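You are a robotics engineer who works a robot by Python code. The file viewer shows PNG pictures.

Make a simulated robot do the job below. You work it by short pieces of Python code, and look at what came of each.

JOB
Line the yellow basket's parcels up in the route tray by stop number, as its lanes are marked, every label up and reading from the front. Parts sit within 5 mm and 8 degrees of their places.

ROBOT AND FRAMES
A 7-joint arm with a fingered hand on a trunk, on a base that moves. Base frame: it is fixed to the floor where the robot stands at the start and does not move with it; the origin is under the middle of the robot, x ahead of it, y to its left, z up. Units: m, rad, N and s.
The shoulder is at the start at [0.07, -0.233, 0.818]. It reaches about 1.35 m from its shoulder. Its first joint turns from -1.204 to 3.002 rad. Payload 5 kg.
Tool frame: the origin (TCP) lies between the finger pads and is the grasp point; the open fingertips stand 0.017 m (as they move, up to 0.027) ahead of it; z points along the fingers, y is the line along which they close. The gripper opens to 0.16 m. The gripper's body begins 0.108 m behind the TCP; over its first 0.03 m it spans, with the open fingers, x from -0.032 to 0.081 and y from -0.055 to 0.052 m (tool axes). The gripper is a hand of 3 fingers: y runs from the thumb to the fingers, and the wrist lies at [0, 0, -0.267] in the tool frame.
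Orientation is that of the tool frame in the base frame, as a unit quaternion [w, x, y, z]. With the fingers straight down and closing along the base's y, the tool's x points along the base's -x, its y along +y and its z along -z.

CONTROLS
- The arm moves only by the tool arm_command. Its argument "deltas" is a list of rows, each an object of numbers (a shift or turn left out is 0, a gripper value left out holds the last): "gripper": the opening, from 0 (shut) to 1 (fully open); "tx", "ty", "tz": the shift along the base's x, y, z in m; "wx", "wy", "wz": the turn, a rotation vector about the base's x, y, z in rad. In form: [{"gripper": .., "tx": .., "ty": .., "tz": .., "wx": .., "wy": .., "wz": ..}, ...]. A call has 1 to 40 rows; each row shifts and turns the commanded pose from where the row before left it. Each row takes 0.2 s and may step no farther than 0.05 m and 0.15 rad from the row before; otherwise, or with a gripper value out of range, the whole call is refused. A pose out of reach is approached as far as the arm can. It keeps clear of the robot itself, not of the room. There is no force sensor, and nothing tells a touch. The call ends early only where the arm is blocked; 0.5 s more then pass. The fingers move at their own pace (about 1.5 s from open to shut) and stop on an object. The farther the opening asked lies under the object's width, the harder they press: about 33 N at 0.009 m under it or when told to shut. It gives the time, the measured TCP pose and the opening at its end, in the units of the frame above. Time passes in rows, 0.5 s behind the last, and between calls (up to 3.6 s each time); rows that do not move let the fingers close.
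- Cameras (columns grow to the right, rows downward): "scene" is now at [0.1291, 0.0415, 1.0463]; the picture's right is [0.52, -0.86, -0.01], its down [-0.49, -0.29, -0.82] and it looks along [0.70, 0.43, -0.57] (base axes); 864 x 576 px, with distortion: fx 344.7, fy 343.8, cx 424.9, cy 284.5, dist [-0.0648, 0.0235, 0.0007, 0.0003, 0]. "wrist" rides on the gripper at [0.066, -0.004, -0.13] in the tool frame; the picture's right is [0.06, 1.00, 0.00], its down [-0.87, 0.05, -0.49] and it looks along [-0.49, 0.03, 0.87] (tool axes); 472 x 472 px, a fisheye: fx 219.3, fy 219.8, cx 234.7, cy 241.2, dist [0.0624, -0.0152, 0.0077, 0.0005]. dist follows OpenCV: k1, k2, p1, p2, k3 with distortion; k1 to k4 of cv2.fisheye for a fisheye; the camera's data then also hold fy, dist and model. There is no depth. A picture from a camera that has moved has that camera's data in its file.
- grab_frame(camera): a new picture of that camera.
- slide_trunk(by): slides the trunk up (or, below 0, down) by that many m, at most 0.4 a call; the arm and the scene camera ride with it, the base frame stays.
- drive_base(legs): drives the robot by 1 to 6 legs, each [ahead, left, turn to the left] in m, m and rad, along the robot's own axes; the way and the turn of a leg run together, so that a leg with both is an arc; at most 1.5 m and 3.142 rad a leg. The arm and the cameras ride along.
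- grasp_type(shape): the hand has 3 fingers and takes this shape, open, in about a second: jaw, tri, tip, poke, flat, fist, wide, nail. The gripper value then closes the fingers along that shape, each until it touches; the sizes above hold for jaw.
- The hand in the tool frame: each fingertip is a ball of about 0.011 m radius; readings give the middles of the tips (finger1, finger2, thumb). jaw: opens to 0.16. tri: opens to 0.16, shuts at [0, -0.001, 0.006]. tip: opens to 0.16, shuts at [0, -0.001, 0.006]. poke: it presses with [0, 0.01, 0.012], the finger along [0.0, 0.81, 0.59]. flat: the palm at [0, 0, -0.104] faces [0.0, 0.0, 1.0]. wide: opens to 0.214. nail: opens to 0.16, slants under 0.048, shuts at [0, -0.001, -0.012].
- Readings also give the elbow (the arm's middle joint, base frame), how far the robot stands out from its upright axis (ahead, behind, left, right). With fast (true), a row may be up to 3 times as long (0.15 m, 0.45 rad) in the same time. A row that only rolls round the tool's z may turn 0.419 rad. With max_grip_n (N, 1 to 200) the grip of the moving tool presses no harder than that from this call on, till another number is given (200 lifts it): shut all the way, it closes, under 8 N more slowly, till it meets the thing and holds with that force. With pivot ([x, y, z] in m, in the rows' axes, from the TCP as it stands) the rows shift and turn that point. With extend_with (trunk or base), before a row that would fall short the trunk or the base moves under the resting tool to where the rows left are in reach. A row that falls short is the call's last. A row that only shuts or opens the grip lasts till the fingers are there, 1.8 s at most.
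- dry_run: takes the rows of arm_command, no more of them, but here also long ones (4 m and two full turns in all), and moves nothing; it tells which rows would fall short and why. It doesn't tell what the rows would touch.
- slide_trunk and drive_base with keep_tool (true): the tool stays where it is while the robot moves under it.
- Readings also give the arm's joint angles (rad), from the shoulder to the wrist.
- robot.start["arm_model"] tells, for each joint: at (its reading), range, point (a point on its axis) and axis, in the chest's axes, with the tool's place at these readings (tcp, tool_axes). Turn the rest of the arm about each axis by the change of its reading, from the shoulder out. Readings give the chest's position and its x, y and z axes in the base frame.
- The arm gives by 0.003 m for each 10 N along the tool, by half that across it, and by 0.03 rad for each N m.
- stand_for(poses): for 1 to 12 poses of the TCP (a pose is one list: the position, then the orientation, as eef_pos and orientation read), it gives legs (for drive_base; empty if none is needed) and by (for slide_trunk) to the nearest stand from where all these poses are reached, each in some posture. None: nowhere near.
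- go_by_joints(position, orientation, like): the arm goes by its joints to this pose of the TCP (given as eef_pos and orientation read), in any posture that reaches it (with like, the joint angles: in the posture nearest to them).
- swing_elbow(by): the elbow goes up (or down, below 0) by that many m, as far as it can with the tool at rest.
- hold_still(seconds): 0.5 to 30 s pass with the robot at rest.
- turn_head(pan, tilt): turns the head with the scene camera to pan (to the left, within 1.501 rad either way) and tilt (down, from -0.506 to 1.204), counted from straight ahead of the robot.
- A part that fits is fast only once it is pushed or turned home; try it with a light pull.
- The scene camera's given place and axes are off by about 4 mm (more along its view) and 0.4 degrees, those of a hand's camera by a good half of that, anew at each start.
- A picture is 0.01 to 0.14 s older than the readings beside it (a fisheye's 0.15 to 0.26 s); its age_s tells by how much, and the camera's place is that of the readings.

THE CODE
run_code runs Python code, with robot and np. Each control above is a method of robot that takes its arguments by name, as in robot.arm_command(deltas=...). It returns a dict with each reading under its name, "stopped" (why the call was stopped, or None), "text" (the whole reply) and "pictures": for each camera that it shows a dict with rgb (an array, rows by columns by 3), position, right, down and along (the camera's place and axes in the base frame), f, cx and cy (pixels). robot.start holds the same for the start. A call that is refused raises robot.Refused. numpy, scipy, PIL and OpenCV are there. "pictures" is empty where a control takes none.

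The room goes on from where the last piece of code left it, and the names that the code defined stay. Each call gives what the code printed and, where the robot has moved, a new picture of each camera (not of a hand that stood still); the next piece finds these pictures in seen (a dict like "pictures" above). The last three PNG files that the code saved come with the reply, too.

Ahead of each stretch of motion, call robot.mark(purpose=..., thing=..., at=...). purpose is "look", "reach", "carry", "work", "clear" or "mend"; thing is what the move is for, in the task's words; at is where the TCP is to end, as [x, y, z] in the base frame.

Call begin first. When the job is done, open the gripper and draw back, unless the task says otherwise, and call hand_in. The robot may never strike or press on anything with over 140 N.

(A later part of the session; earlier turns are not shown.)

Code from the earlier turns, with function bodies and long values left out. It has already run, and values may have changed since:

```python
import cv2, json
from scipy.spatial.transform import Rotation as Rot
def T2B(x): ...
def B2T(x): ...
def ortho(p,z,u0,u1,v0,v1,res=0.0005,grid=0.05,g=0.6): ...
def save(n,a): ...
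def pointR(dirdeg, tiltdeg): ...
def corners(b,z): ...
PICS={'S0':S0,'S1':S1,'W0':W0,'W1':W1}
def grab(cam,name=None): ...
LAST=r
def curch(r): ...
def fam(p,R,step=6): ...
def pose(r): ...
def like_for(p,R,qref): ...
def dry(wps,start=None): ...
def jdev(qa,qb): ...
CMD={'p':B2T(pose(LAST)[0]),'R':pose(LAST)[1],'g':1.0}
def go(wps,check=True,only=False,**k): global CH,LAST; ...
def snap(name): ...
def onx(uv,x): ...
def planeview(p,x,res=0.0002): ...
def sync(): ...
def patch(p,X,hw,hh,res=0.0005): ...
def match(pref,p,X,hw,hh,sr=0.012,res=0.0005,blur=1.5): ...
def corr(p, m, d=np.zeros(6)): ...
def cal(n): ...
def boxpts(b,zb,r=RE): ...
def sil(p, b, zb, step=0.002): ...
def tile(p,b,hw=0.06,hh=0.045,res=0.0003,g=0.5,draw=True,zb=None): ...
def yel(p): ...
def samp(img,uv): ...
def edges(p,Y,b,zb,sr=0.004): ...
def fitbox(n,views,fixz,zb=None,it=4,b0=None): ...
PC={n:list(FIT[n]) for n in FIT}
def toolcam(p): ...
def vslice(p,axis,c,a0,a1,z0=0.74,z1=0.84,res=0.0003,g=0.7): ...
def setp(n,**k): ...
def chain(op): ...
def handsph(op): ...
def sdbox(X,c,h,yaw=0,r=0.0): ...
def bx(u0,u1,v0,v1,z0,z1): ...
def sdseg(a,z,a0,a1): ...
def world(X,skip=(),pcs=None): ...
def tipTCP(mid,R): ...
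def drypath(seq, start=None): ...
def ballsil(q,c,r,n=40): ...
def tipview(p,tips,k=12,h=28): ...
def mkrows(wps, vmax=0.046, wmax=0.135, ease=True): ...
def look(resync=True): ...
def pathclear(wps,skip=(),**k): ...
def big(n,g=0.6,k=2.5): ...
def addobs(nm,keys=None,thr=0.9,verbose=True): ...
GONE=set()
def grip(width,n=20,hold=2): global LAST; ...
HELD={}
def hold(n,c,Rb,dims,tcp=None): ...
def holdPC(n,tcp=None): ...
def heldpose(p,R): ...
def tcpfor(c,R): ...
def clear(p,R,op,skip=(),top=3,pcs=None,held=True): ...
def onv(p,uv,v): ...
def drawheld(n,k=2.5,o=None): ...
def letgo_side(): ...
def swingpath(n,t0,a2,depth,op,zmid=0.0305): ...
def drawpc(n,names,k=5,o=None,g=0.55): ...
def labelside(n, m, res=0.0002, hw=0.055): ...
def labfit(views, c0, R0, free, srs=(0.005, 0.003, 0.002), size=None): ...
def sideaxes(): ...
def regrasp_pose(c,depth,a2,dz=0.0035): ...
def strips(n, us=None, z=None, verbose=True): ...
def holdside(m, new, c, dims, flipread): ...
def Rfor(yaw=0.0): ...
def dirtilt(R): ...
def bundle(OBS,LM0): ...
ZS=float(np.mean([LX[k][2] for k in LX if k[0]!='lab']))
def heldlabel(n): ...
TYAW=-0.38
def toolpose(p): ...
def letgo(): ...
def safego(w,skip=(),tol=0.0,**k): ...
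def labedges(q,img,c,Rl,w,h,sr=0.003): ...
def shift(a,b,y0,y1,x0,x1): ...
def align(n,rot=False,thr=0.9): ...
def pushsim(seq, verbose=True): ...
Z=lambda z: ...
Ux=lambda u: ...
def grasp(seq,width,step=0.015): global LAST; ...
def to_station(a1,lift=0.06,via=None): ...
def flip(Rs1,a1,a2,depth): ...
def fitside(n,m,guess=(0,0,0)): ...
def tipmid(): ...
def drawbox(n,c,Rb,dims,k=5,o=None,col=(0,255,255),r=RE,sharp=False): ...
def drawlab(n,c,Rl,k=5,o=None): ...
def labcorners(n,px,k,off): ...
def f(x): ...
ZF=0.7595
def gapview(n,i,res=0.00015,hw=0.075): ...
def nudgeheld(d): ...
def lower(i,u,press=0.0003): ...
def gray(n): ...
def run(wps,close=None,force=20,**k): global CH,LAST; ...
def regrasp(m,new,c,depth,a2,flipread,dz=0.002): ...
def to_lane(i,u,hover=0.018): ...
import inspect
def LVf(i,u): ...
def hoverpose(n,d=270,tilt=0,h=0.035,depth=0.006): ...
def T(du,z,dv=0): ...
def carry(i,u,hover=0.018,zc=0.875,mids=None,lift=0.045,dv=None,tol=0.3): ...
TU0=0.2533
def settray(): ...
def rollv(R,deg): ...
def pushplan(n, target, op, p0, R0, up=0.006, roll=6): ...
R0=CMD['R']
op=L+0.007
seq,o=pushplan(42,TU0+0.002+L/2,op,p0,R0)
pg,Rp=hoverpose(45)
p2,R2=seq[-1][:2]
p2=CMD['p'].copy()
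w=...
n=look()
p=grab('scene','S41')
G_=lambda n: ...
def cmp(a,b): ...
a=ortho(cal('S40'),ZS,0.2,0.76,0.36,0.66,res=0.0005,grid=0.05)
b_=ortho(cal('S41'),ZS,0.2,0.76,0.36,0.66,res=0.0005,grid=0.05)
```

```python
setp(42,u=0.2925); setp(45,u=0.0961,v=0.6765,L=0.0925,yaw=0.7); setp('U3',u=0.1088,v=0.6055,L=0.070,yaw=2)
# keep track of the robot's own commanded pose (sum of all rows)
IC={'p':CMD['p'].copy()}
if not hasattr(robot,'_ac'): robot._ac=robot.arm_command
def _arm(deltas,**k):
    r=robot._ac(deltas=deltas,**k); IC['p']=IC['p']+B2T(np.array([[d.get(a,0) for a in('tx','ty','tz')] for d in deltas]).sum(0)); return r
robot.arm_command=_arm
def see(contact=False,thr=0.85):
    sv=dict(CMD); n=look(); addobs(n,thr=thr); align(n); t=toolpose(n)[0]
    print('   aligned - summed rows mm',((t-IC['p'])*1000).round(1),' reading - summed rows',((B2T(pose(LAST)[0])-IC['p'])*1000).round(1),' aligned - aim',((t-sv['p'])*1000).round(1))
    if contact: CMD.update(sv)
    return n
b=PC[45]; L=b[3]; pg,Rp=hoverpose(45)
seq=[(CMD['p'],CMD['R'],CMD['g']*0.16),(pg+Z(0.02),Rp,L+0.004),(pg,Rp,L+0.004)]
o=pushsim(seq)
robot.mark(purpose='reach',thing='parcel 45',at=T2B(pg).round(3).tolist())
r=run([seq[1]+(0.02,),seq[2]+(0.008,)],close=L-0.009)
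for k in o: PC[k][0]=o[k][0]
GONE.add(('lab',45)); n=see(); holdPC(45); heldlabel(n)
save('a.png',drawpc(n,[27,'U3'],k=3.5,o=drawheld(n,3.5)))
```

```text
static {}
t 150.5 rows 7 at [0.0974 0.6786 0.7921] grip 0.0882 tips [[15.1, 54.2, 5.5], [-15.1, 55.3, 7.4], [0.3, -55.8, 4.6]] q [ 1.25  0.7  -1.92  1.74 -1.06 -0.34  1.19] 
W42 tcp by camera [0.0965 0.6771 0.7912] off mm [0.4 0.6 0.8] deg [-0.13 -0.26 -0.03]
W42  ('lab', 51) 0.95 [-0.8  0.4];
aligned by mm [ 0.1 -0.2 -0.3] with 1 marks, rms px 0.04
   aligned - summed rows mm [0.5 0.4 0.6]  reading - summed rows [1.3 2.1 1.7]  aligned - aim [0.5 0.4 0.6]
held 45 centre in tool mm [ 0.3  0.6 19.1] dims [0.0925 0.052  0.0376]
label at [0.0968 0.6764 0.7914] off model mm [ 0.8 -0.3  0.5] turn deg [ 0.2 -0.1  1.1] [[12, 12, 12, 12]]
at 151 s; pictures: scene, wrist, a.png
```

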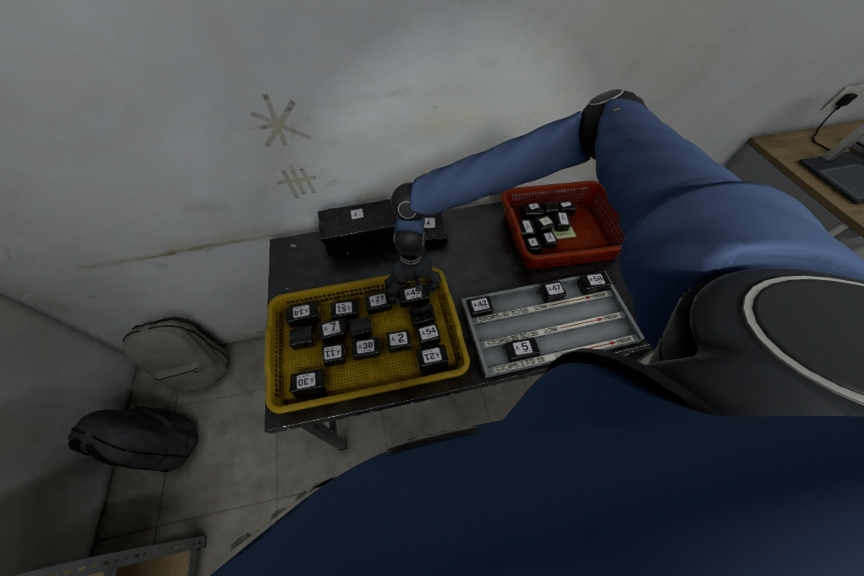

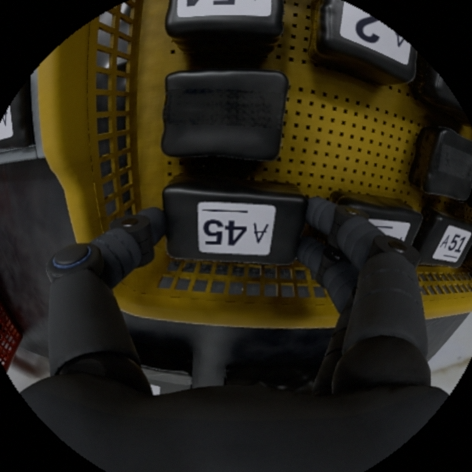

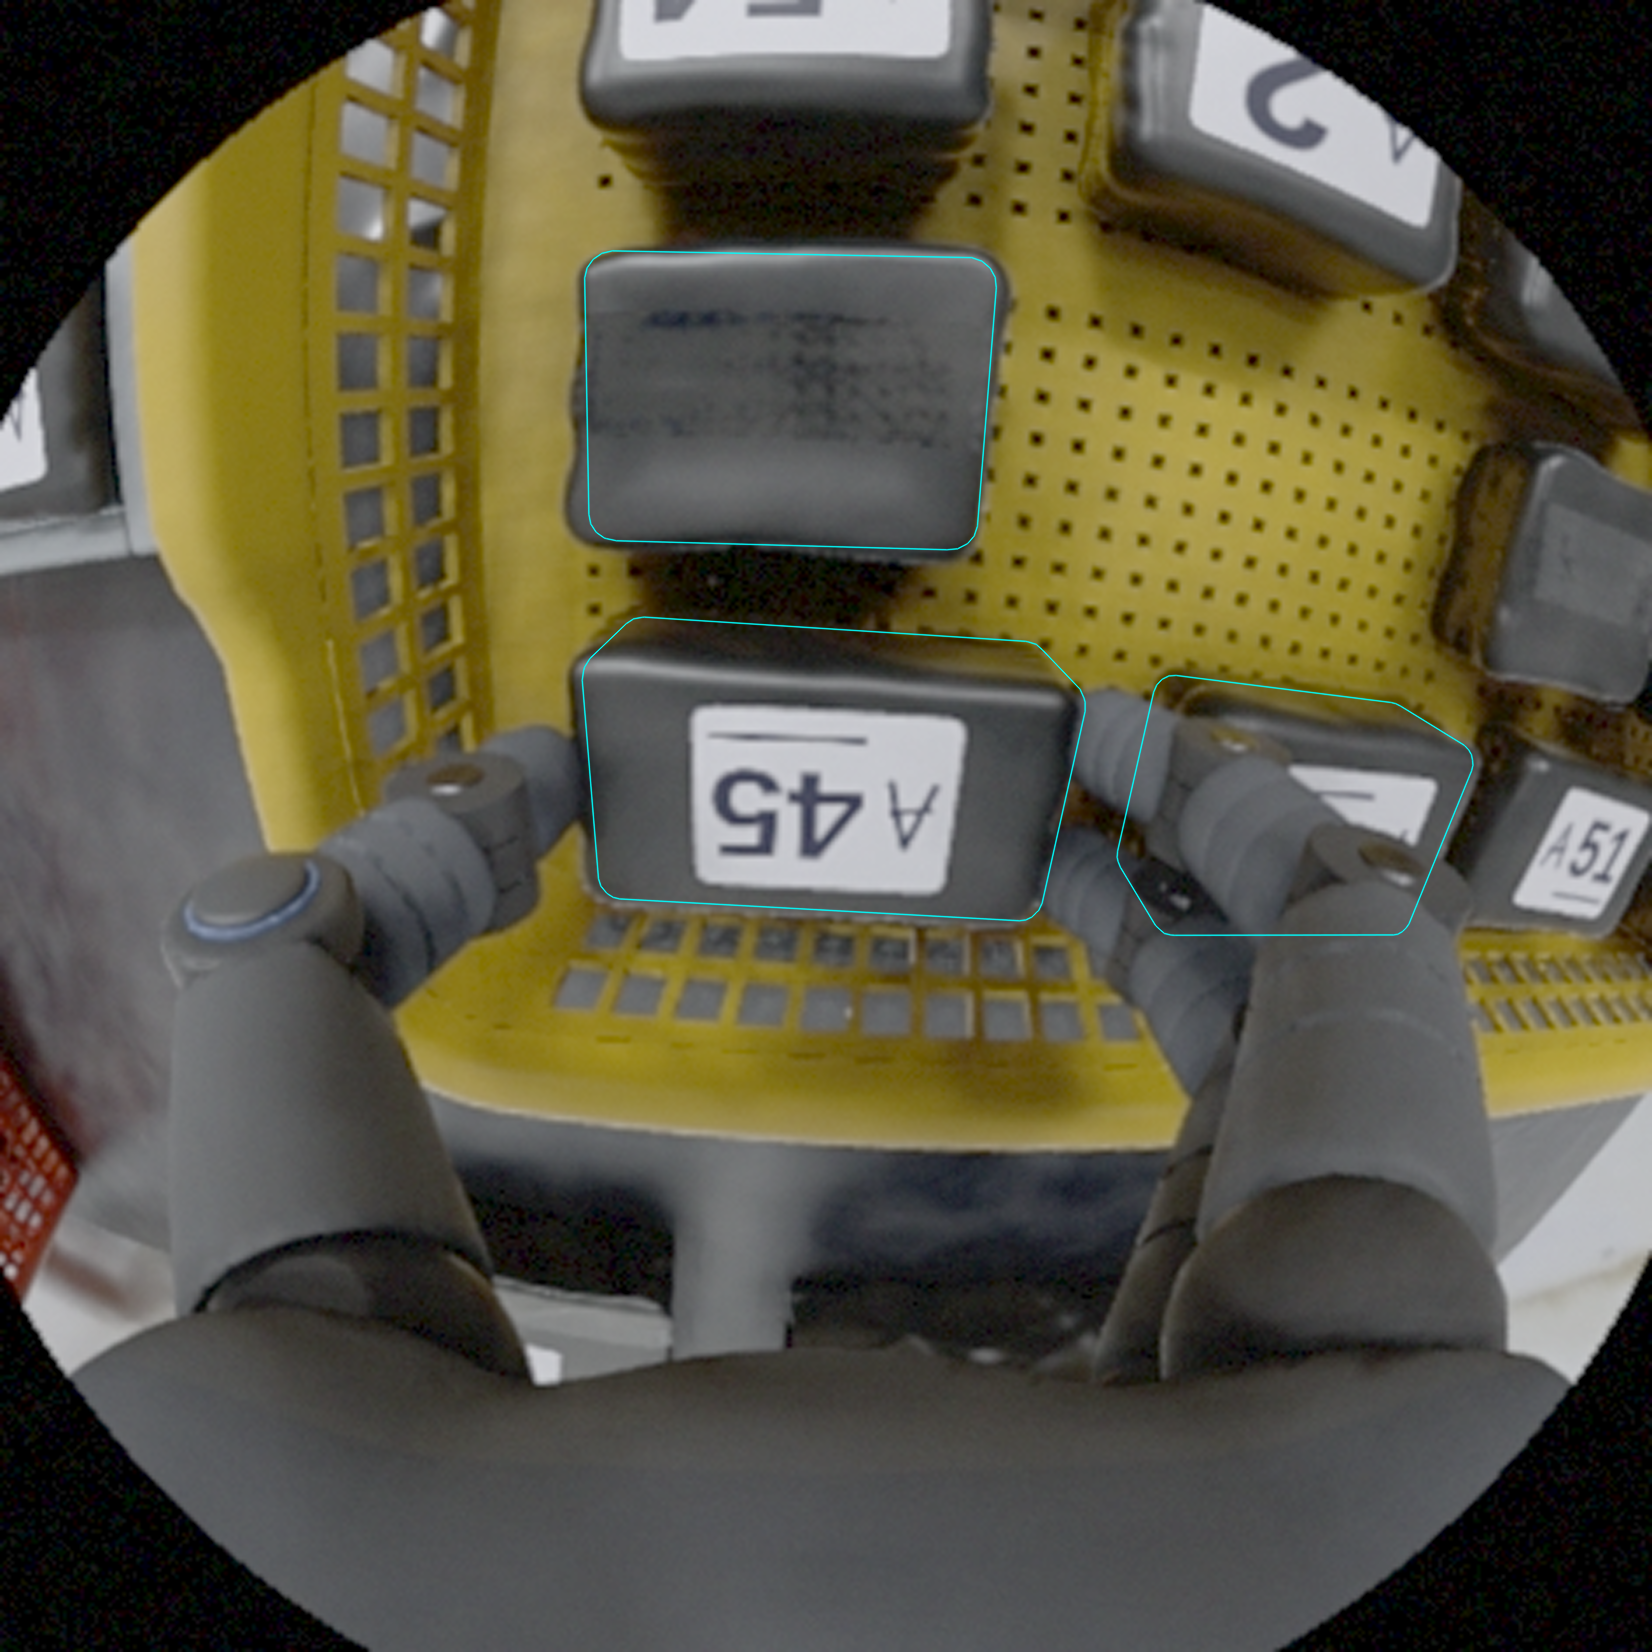

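```python
nudgeheld([0.0003,0,0]); HELD['dims'][0]=0.0914
def carry(i,u,hover=0.018,zc=0.875,mids=None,lift=0.045,dv=None,tol=0.5):
    Rf=Rfor(TYAW); pf=tcpfor([u,LVf(i,u),ZF+HELD['dims'][2]/2],Rf); p0=CMD['p'].copy(); R0=CMD['R']
    dv=(-0.002 if i==2 else 0) if dv is None else dv; ph=pf+[0,dv,hover]
    print('end pose',dirtilt(Rf),pf.round(4),'fingers there:',clear(pf,Rf,CMD['g']*0.16+0.014,held=False))
    rv=Rot.from_matrix(Rf@R0.T).as_rotvec(); Ri=lambda f:Rot.from_rotvec(rv*f).as_matrix()@R0
    d=ph-p0; d[2]=0; e=d/np.linalg.norm(d); D=np.linalg.norm(d)
    a=p0+e*0.03; a[2]=zc; b_=ph-e*0.025; b_[2]=zc-0.005
    w=[(p0+Z(lift),R0,None,0.028)]+(mids if mids is not None else [(a,Ri(0.1),None),(b_,Ri(0.95),None)])+[(ph+Z(0.028),Rf,None),(ph,Rf,None,0.02)]
    robot.mark(purpose='carry',thing='parcel %s'%HELD['n'],at=T2B(pf).round(3).tolist())
    safego(w,tol=tol); return see()
n=carry(2,0.410,zc=0.88,lift=0.05); heldlabel(n)
save('a.png',drawpc(n,[42,47],k=3.5,o=drawheld(n,3.5))); save('b.png',gapview(n,2,hw=0.11))
```

```text
end pose (np.float64(269.6), np.float64(0.1)) [0.4102 0.5888 0.7974] fingers there: [(3.6, 'back', 'f20'), (9.8, 42, 'f20'), (12.8, 47, 'th0')]
clear ([(4.4, 'back', 'held', 12), (5.9, 'div3', 'held', 12), (12.5, 'bfloor', 'held', 0), (13.1, 27, 'f10', 0)], 13)
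t 153.6 rows 13 at [0.41   0.5862 0.8169] err mm [-0.2 -0.5  1.5] deg [0.  0.3 0.1] grip 0.0883 q [ 1.23  1.27 -1.97  1.93 -0.9  -0.34  0.77] elbow [0.69 0.4  1.44] 
W43 tcp by camera [0.4091 0.5862 0.8163] off mm [-1.1 -0.5  0.8] deg [-0.05  0.33  0.04]
W43  ('L', 1) 0.94 [1.3 1.3]; ('LOW', 1) 0.98 [-2.5  1. ]; ('L', 2) 0.87 [ 1.  -0.6]; ('LOW', 2) 0.90 [-2.2 -0.8]; ('arrow', 2) 0.93 [-5.2 -0.9]; ('tail', 1) 0.99 [-2.9  0.9]; ('tail', 2) 0.93 [-3.  -0.6];
aligned by mm [1.1 0.1 3. ] with 7 marks, rms px 0.17
   aligned - summed rows mm [ 0.5 -0.1  4.4]  reading - summed rows [ 0.3 -0.1  2. ]  aligned - aim [ 0.  -0.5  3.8]
label at [0.4103 0.586  0.8196] off model mm [1.4 0.2 3.7] turn deg [0.3 0.4 0.1] [[12, 12, 12, 12]]
held centre [0.4099 0.5859 0.8001] off lane middle mm -2.5 bottom over divider mm 8.8
at 154 s; pictures: scene, wrist, a.png, b.png
```

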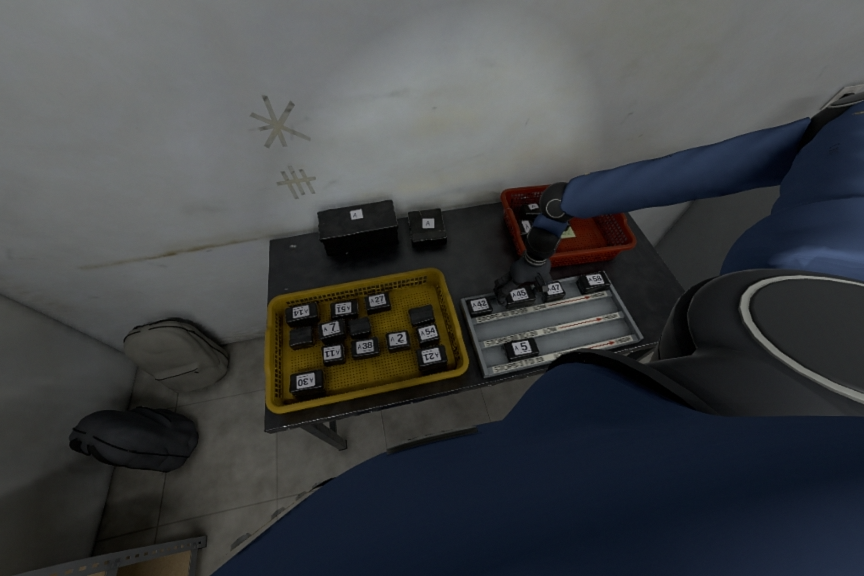

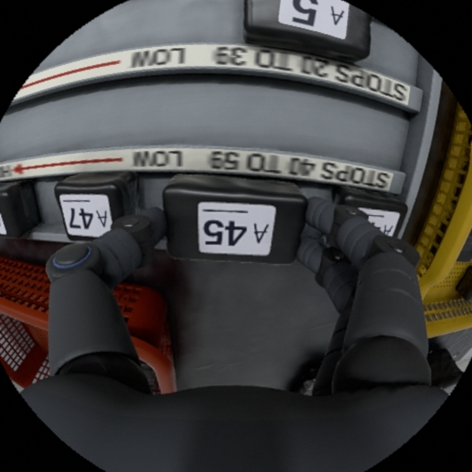

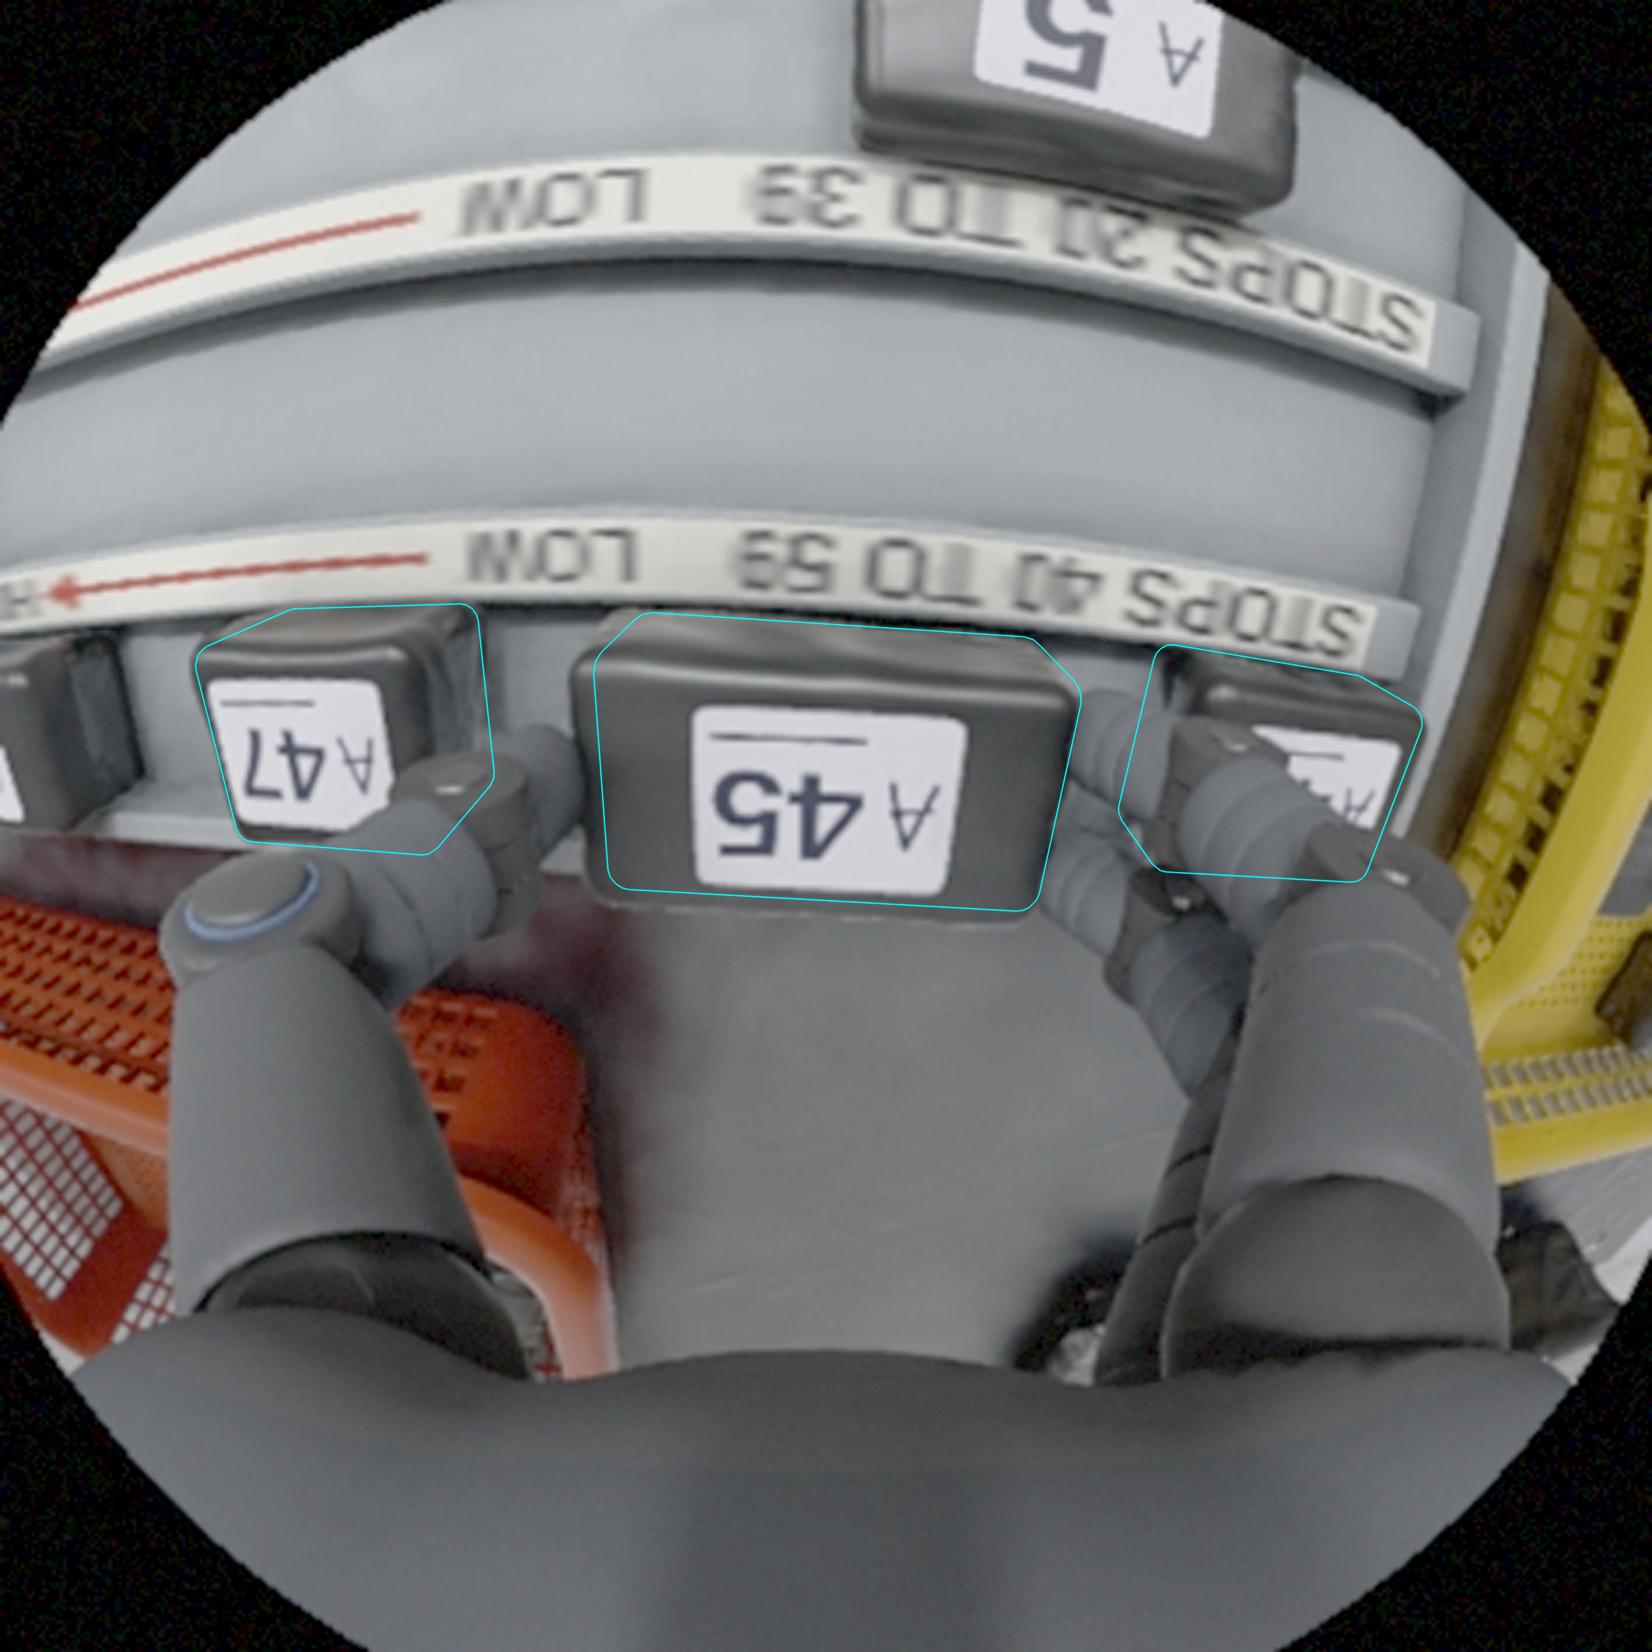

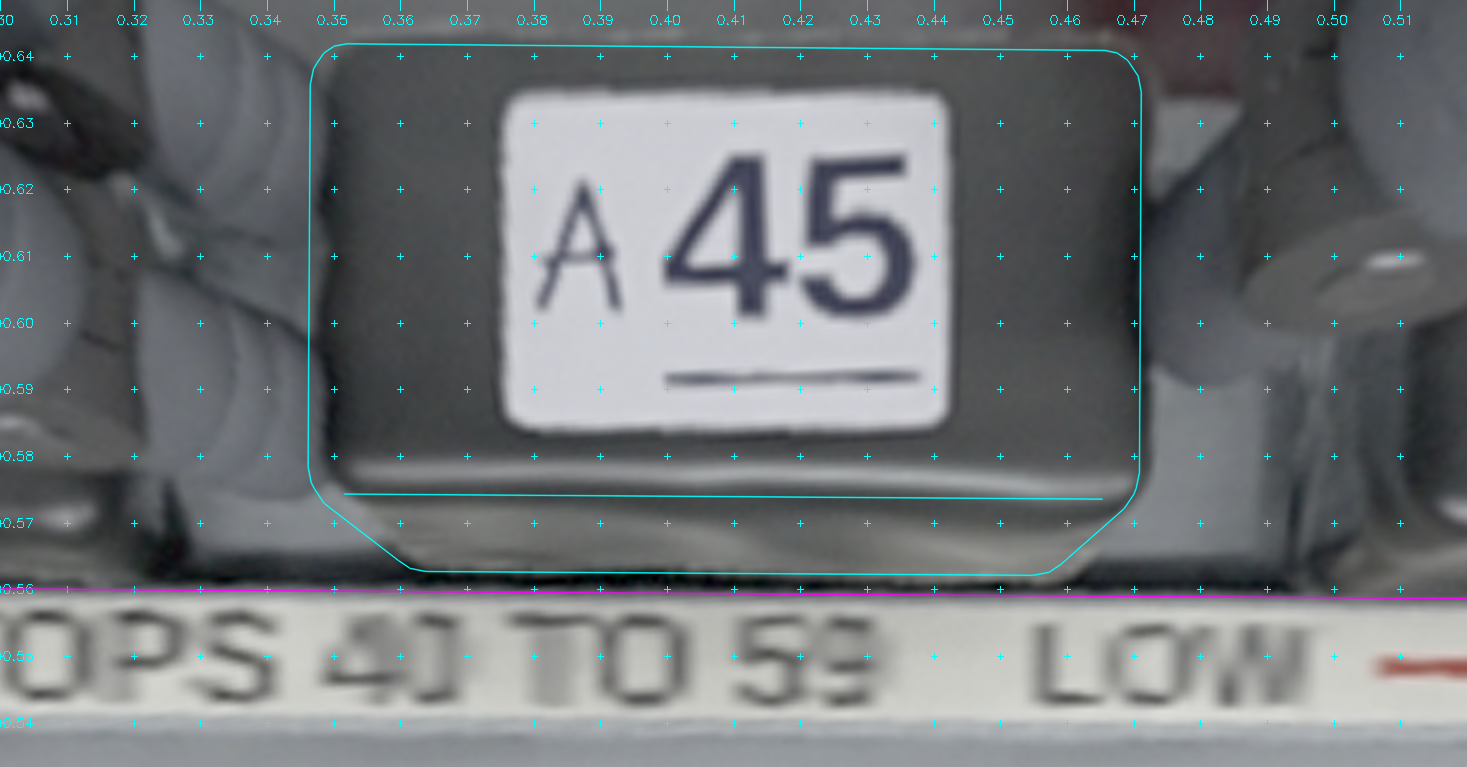

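```python
nudgeheld([0.001,0.0,0])
lower(2,0.410,press=0); n=see(contact=True); heldlabel(n)
save('a.png',drawpc(n,[42,47,58],k=3.5,o=drawheld(n,3.5))); save('b.png',gapview(n,2,hw=0.11))
```

```text
to go mm [ -1.    2.5 -21.8]
([(-0.0, 'trayfloor', 'held', 3), (2.4, 'back', 'held', 0), (3.0, 'div3', 'held', 2), (9.5, 'table', 'held', 3)], 4)
t 155.0 rows 5 at [0.4096 0.5897 0.7965] grip 0.088 tips [[15.7, 54.0, 5.9], [-14.9, 53.1, 6.1], [0.3, -55.8, 4.6]] q [ 1.23  1.24 -2.01  1.9  -0.86 -0.35  0.77] 
W44 tcp by camera [0.4093 0.5889 0.7969] off mm [ 0.1  0.1 -0.6] deg [ 0.48 -0.15  0.04]
W44  ('L', 1) 0.94 [-0.9 -0.3]; ('LOW', 1) 0.98 [-0.1 -0.6]; ('L', 2) 0.87 [-1.3 -0.3]; ('LOW', 2) 0.91 [ 0.4 -0.4]; ('tail', 1) 0.99 [ 0.2 -0.6]; ('tail', 2) 0.92 [ 0.  -0.3];
aligned by mm [ 0.2  0.3 -0.7] with 6 marks, rms px 0.2
   aligned - summed rows mm [0.9 0.4 3.1]  reading - summed rows [0.9 0.9 3.4]  aligned - aim [ 0.3  0.5 -1.3]
label at [0.41  0.589 0.797] off model mm [-0.   0.4  0.5] turn deg [0.5 0.1 0.2] [[12, 12, 12, 12]]
held centre [0.4104 0.589  0.777 ] off lane middle mm 0.6 bottom over divider mm -14.3
at 155 s; pictures: scene, wrist, a.png, b.png
```

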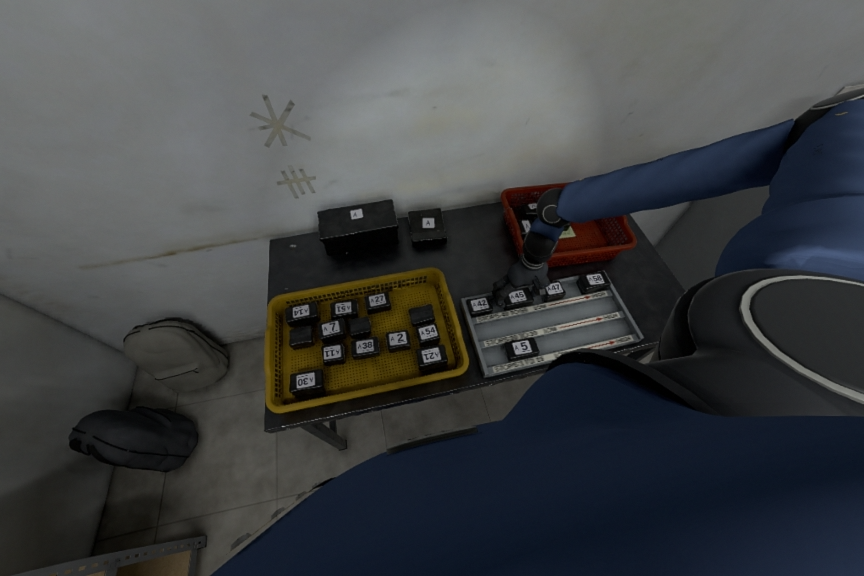

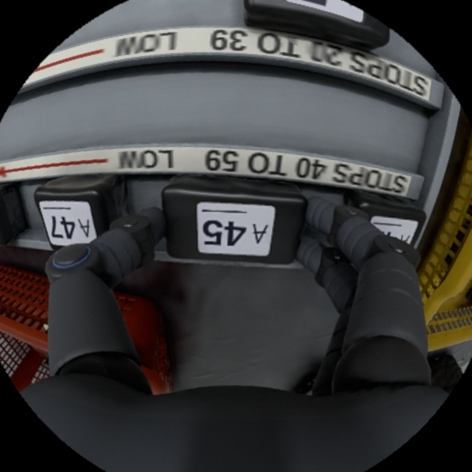

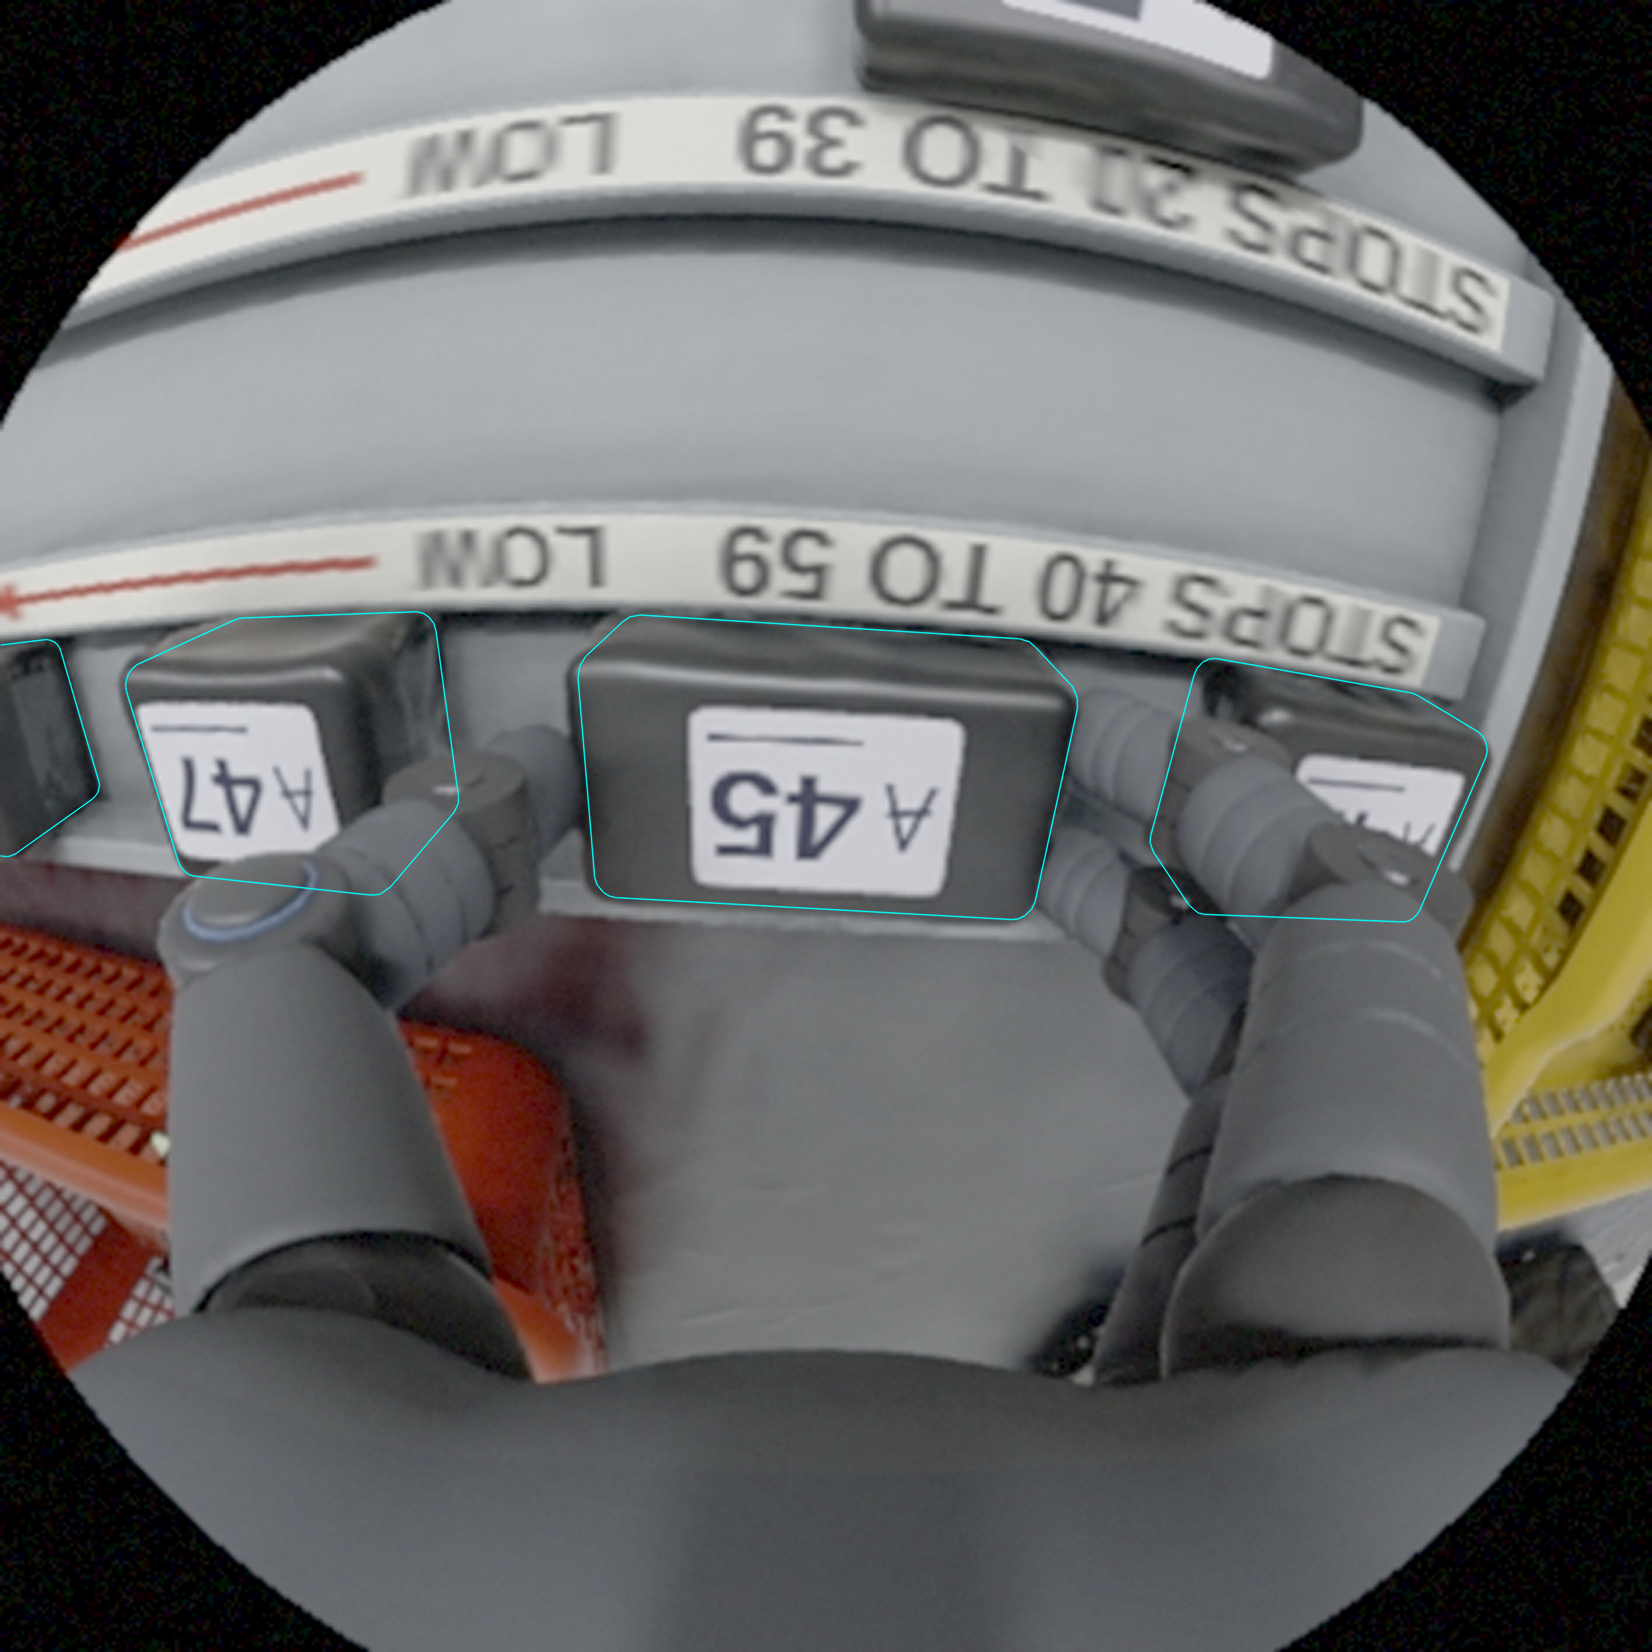

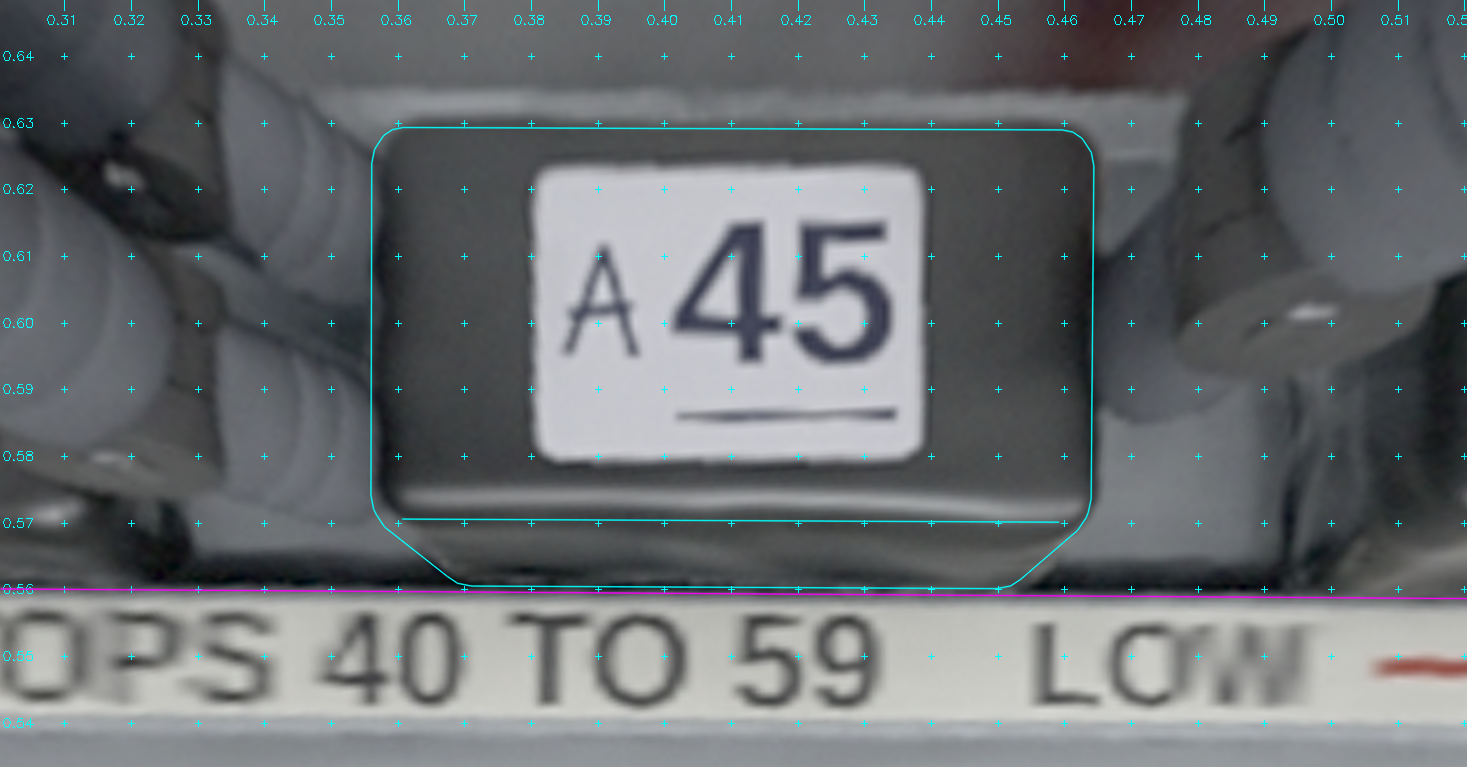

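```python
H0=dict(HELD); L=HELD['dims'][0]; R0=CMD['R']; p0=CMD['p'].copy(); op=L+0.007; letgo(); print(PC[45])
def thumbat(R,op,x): return np.array(x)-B2T(R@chain(op)[2][0][0])
R1=rollv(R0,16); uE=TU0+0.0695+0.0914+0.061+0.0012
pa=thumbat(R1,op,[0.5602+0.012+0.009,LVf(2,0.57),0.7815]); pb=thumbat(R1,op,[uE+0.012,LVf(2,0.48),0.7815])
w=[(p0+Z(0.03),R0,None,0.025),(pa+[-0.045,0,0.045],rollv(R0,9),None),(pa+[0,0,0.036],R1,None,0.035),(pa,R1,None,0.02)]
sv=dict(CMD); CMD['g']=op/0.16; print(pathclear(w)); print(go(w+[(pb,R1,None,0.018)],only=True)); CMD.update(sv)
pcs={k:list(v) for k,v in PC.items()}; pcs[42][0]=TU0+0.0348; pcs[45][0]=TU0+0.0695+0.0457; pcs[47][0]=uE-0.0305
print('end',clear(pb,R1,op,pcs=pcs,top=5)); print('start',clear(pa,R1,op,top=4))
for t in np.linspace(0,1,6): print(clear(pa+(pb-pa)*t,R1,op,skip=(47,),top=2))
# room for 51
for d in(270,90):
  for dz in(0,0.003,0.006):
    best_=max(((min(c[0] for c in clear(tipTCP([u,LVf(2,u),ZF+0.028-0.0055+dz],pointR(d,0)),pointR(d,0),0.084,pcs=pcs,top=9) if c[1] in(47,58)),u) for u in np.arange(0.54,0.57,0.0005)))
    print(d,dz,best_)
```

```text
[np.float64(0.41), np.float64(0.588394), np.float64(-0.37999999999996925), np.float64(0.0914), np.float64(0.052), np.float64(0.7970783399719703)]
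([(3.7, 45, 'th0', 0), (8.3, 'back', 'f20', 0), (9.0, 47, 'th0', 6), (10.0, 'trayfloor', 'th0', 7)], 8)
every row is in reach
end [(-0.0, 47, 'th0'), (5.6, 45, 'f20'), (10.0, 'trayfloor', 'th0'), (17.1, 'back', 'th0'), (18.2, 'div3', 'th0')]
start [(9.0, 47, 'th0'), (9.3, 45, 'f20'), (10.0, 'trayfloor', 'th0'), (17.7, 'div3', 'th0')]
[(9.3, 45, 'f20'), (10.0, 'trayfloor', 'th0')]
[(5.6, 45, 'f20'), (10.0, 'trayfloor', 'th0')]
[(5.6, 45, 'f20'), (10.0, 'trayfloor', 'th0')]
[(5.6, 45, 'f20'), (10.0, 'trayfloor', 'th0')]
[(5.6, 45, 'f20'), (10.0, 'trayfloor', 'th0')]
[(5.6, 45, 'f20'), (10.0, 'trayfloor', 'th0')]
270 0 (2.6, np.float64(0.5564999999999982))
270 0.003 (3.4, np.float64(0.5569999999999982))
270 0.006 (4.2, np.float64(0.5569999999999982))
90 0 (2.6, np.float64(0.5534999999999985))
90 0.003 (3.3, np.float64(0.5529999999999986))
90 0.006 (4.4, np.float64(0.5529999999999986))
at 155 s; pictures: scene, wrist
```

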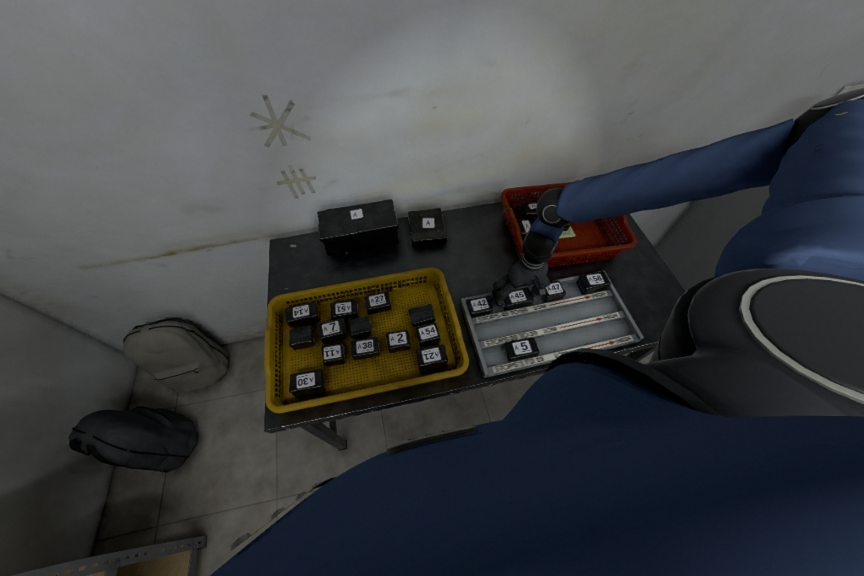

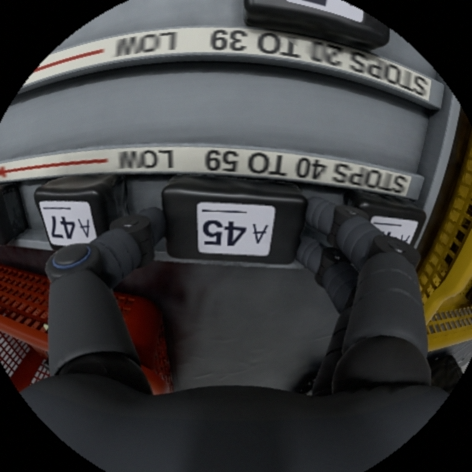

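```python
pa=pa+Z(0.0012); pb=pb+Z(0.0012)
w=[(p0+Z(0.032),R0,None,0.025),(pa+[-0.045,0,0.047],rollv(R0,9),None),(pa+[0,0,0.036],R1,None,0.035),(pa,R1,None,0.02)]
robot.mark(purpose='clear',thing='parcel 45',at=T2B(p0+Z(0.032)).round(3).tolist()); grip(op)
robot.mark(purpose='work',thing='parcels 47 and 45, slide up to 42',at=T2B(pb).round(3).tolist())
run(w+[(pb+Ux(0.012),R1,None,0.016),(pb,R1,None,0.006)])
for k in(42,45,47): PC[k][0]=pcs[k][0]
n=see(contact=True)
save('a.png',drawpc(n,[42,45,47,58],k=3.5)); save('b.png',ortho(cal(n),0.80,0.23,0.53,0.53,0.64,res=0.0002,grid=0.01,g=0.55))
```

```text
t 155.9 grip 0.0961 tips [[0.014, 0.0586, 0.005], [-0.0146, 0.0589, 0.0057], [-0.0001, -0.0609, 0.0052]] 
t 159.4 rows 16 at [0.4335 0.5893 0.8015] grip 0.0981 tips [[14.8, 60.0, 6.4], [-15.2, 60.0, 6.0], [-0.1, -62.0, 3.4]] q [ 1.18  1.37 -1.99  1.83 -0.66 -0.03  0.56] 
W45 tcp by camera [0.4322 0.5879 0.8011] off mm [ 1.1 -0.5 -3.3] deg [ 0.12 -0.22 -0.27]
W45  ('L', 1) 0.94 [-5.8 -1.2]; ('LOW', 1) 0.97 [-5.2 -1.5]; ('L', 2) 0.89 [-6.1 -1.5]; ('LOW', 2) 0.91 [-5.  -1.4]; ('tail', 1) 0.98 [-5.2 -1.5]; ('tail', 2) 0.94 [-5.2 -1. ];
aligned by mm [ 5.1  1.3 -0.3] with 6 marks, rms px 0.23
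   aligned - summed rows mm [6.7 0.7 0.7]  reading - summed rows [2.9 0.9 1.4]  aligned - aim [ 6.1  0.8 -3.6]
at 159 s; pictures: scene, wrist, a.png, b.png
```

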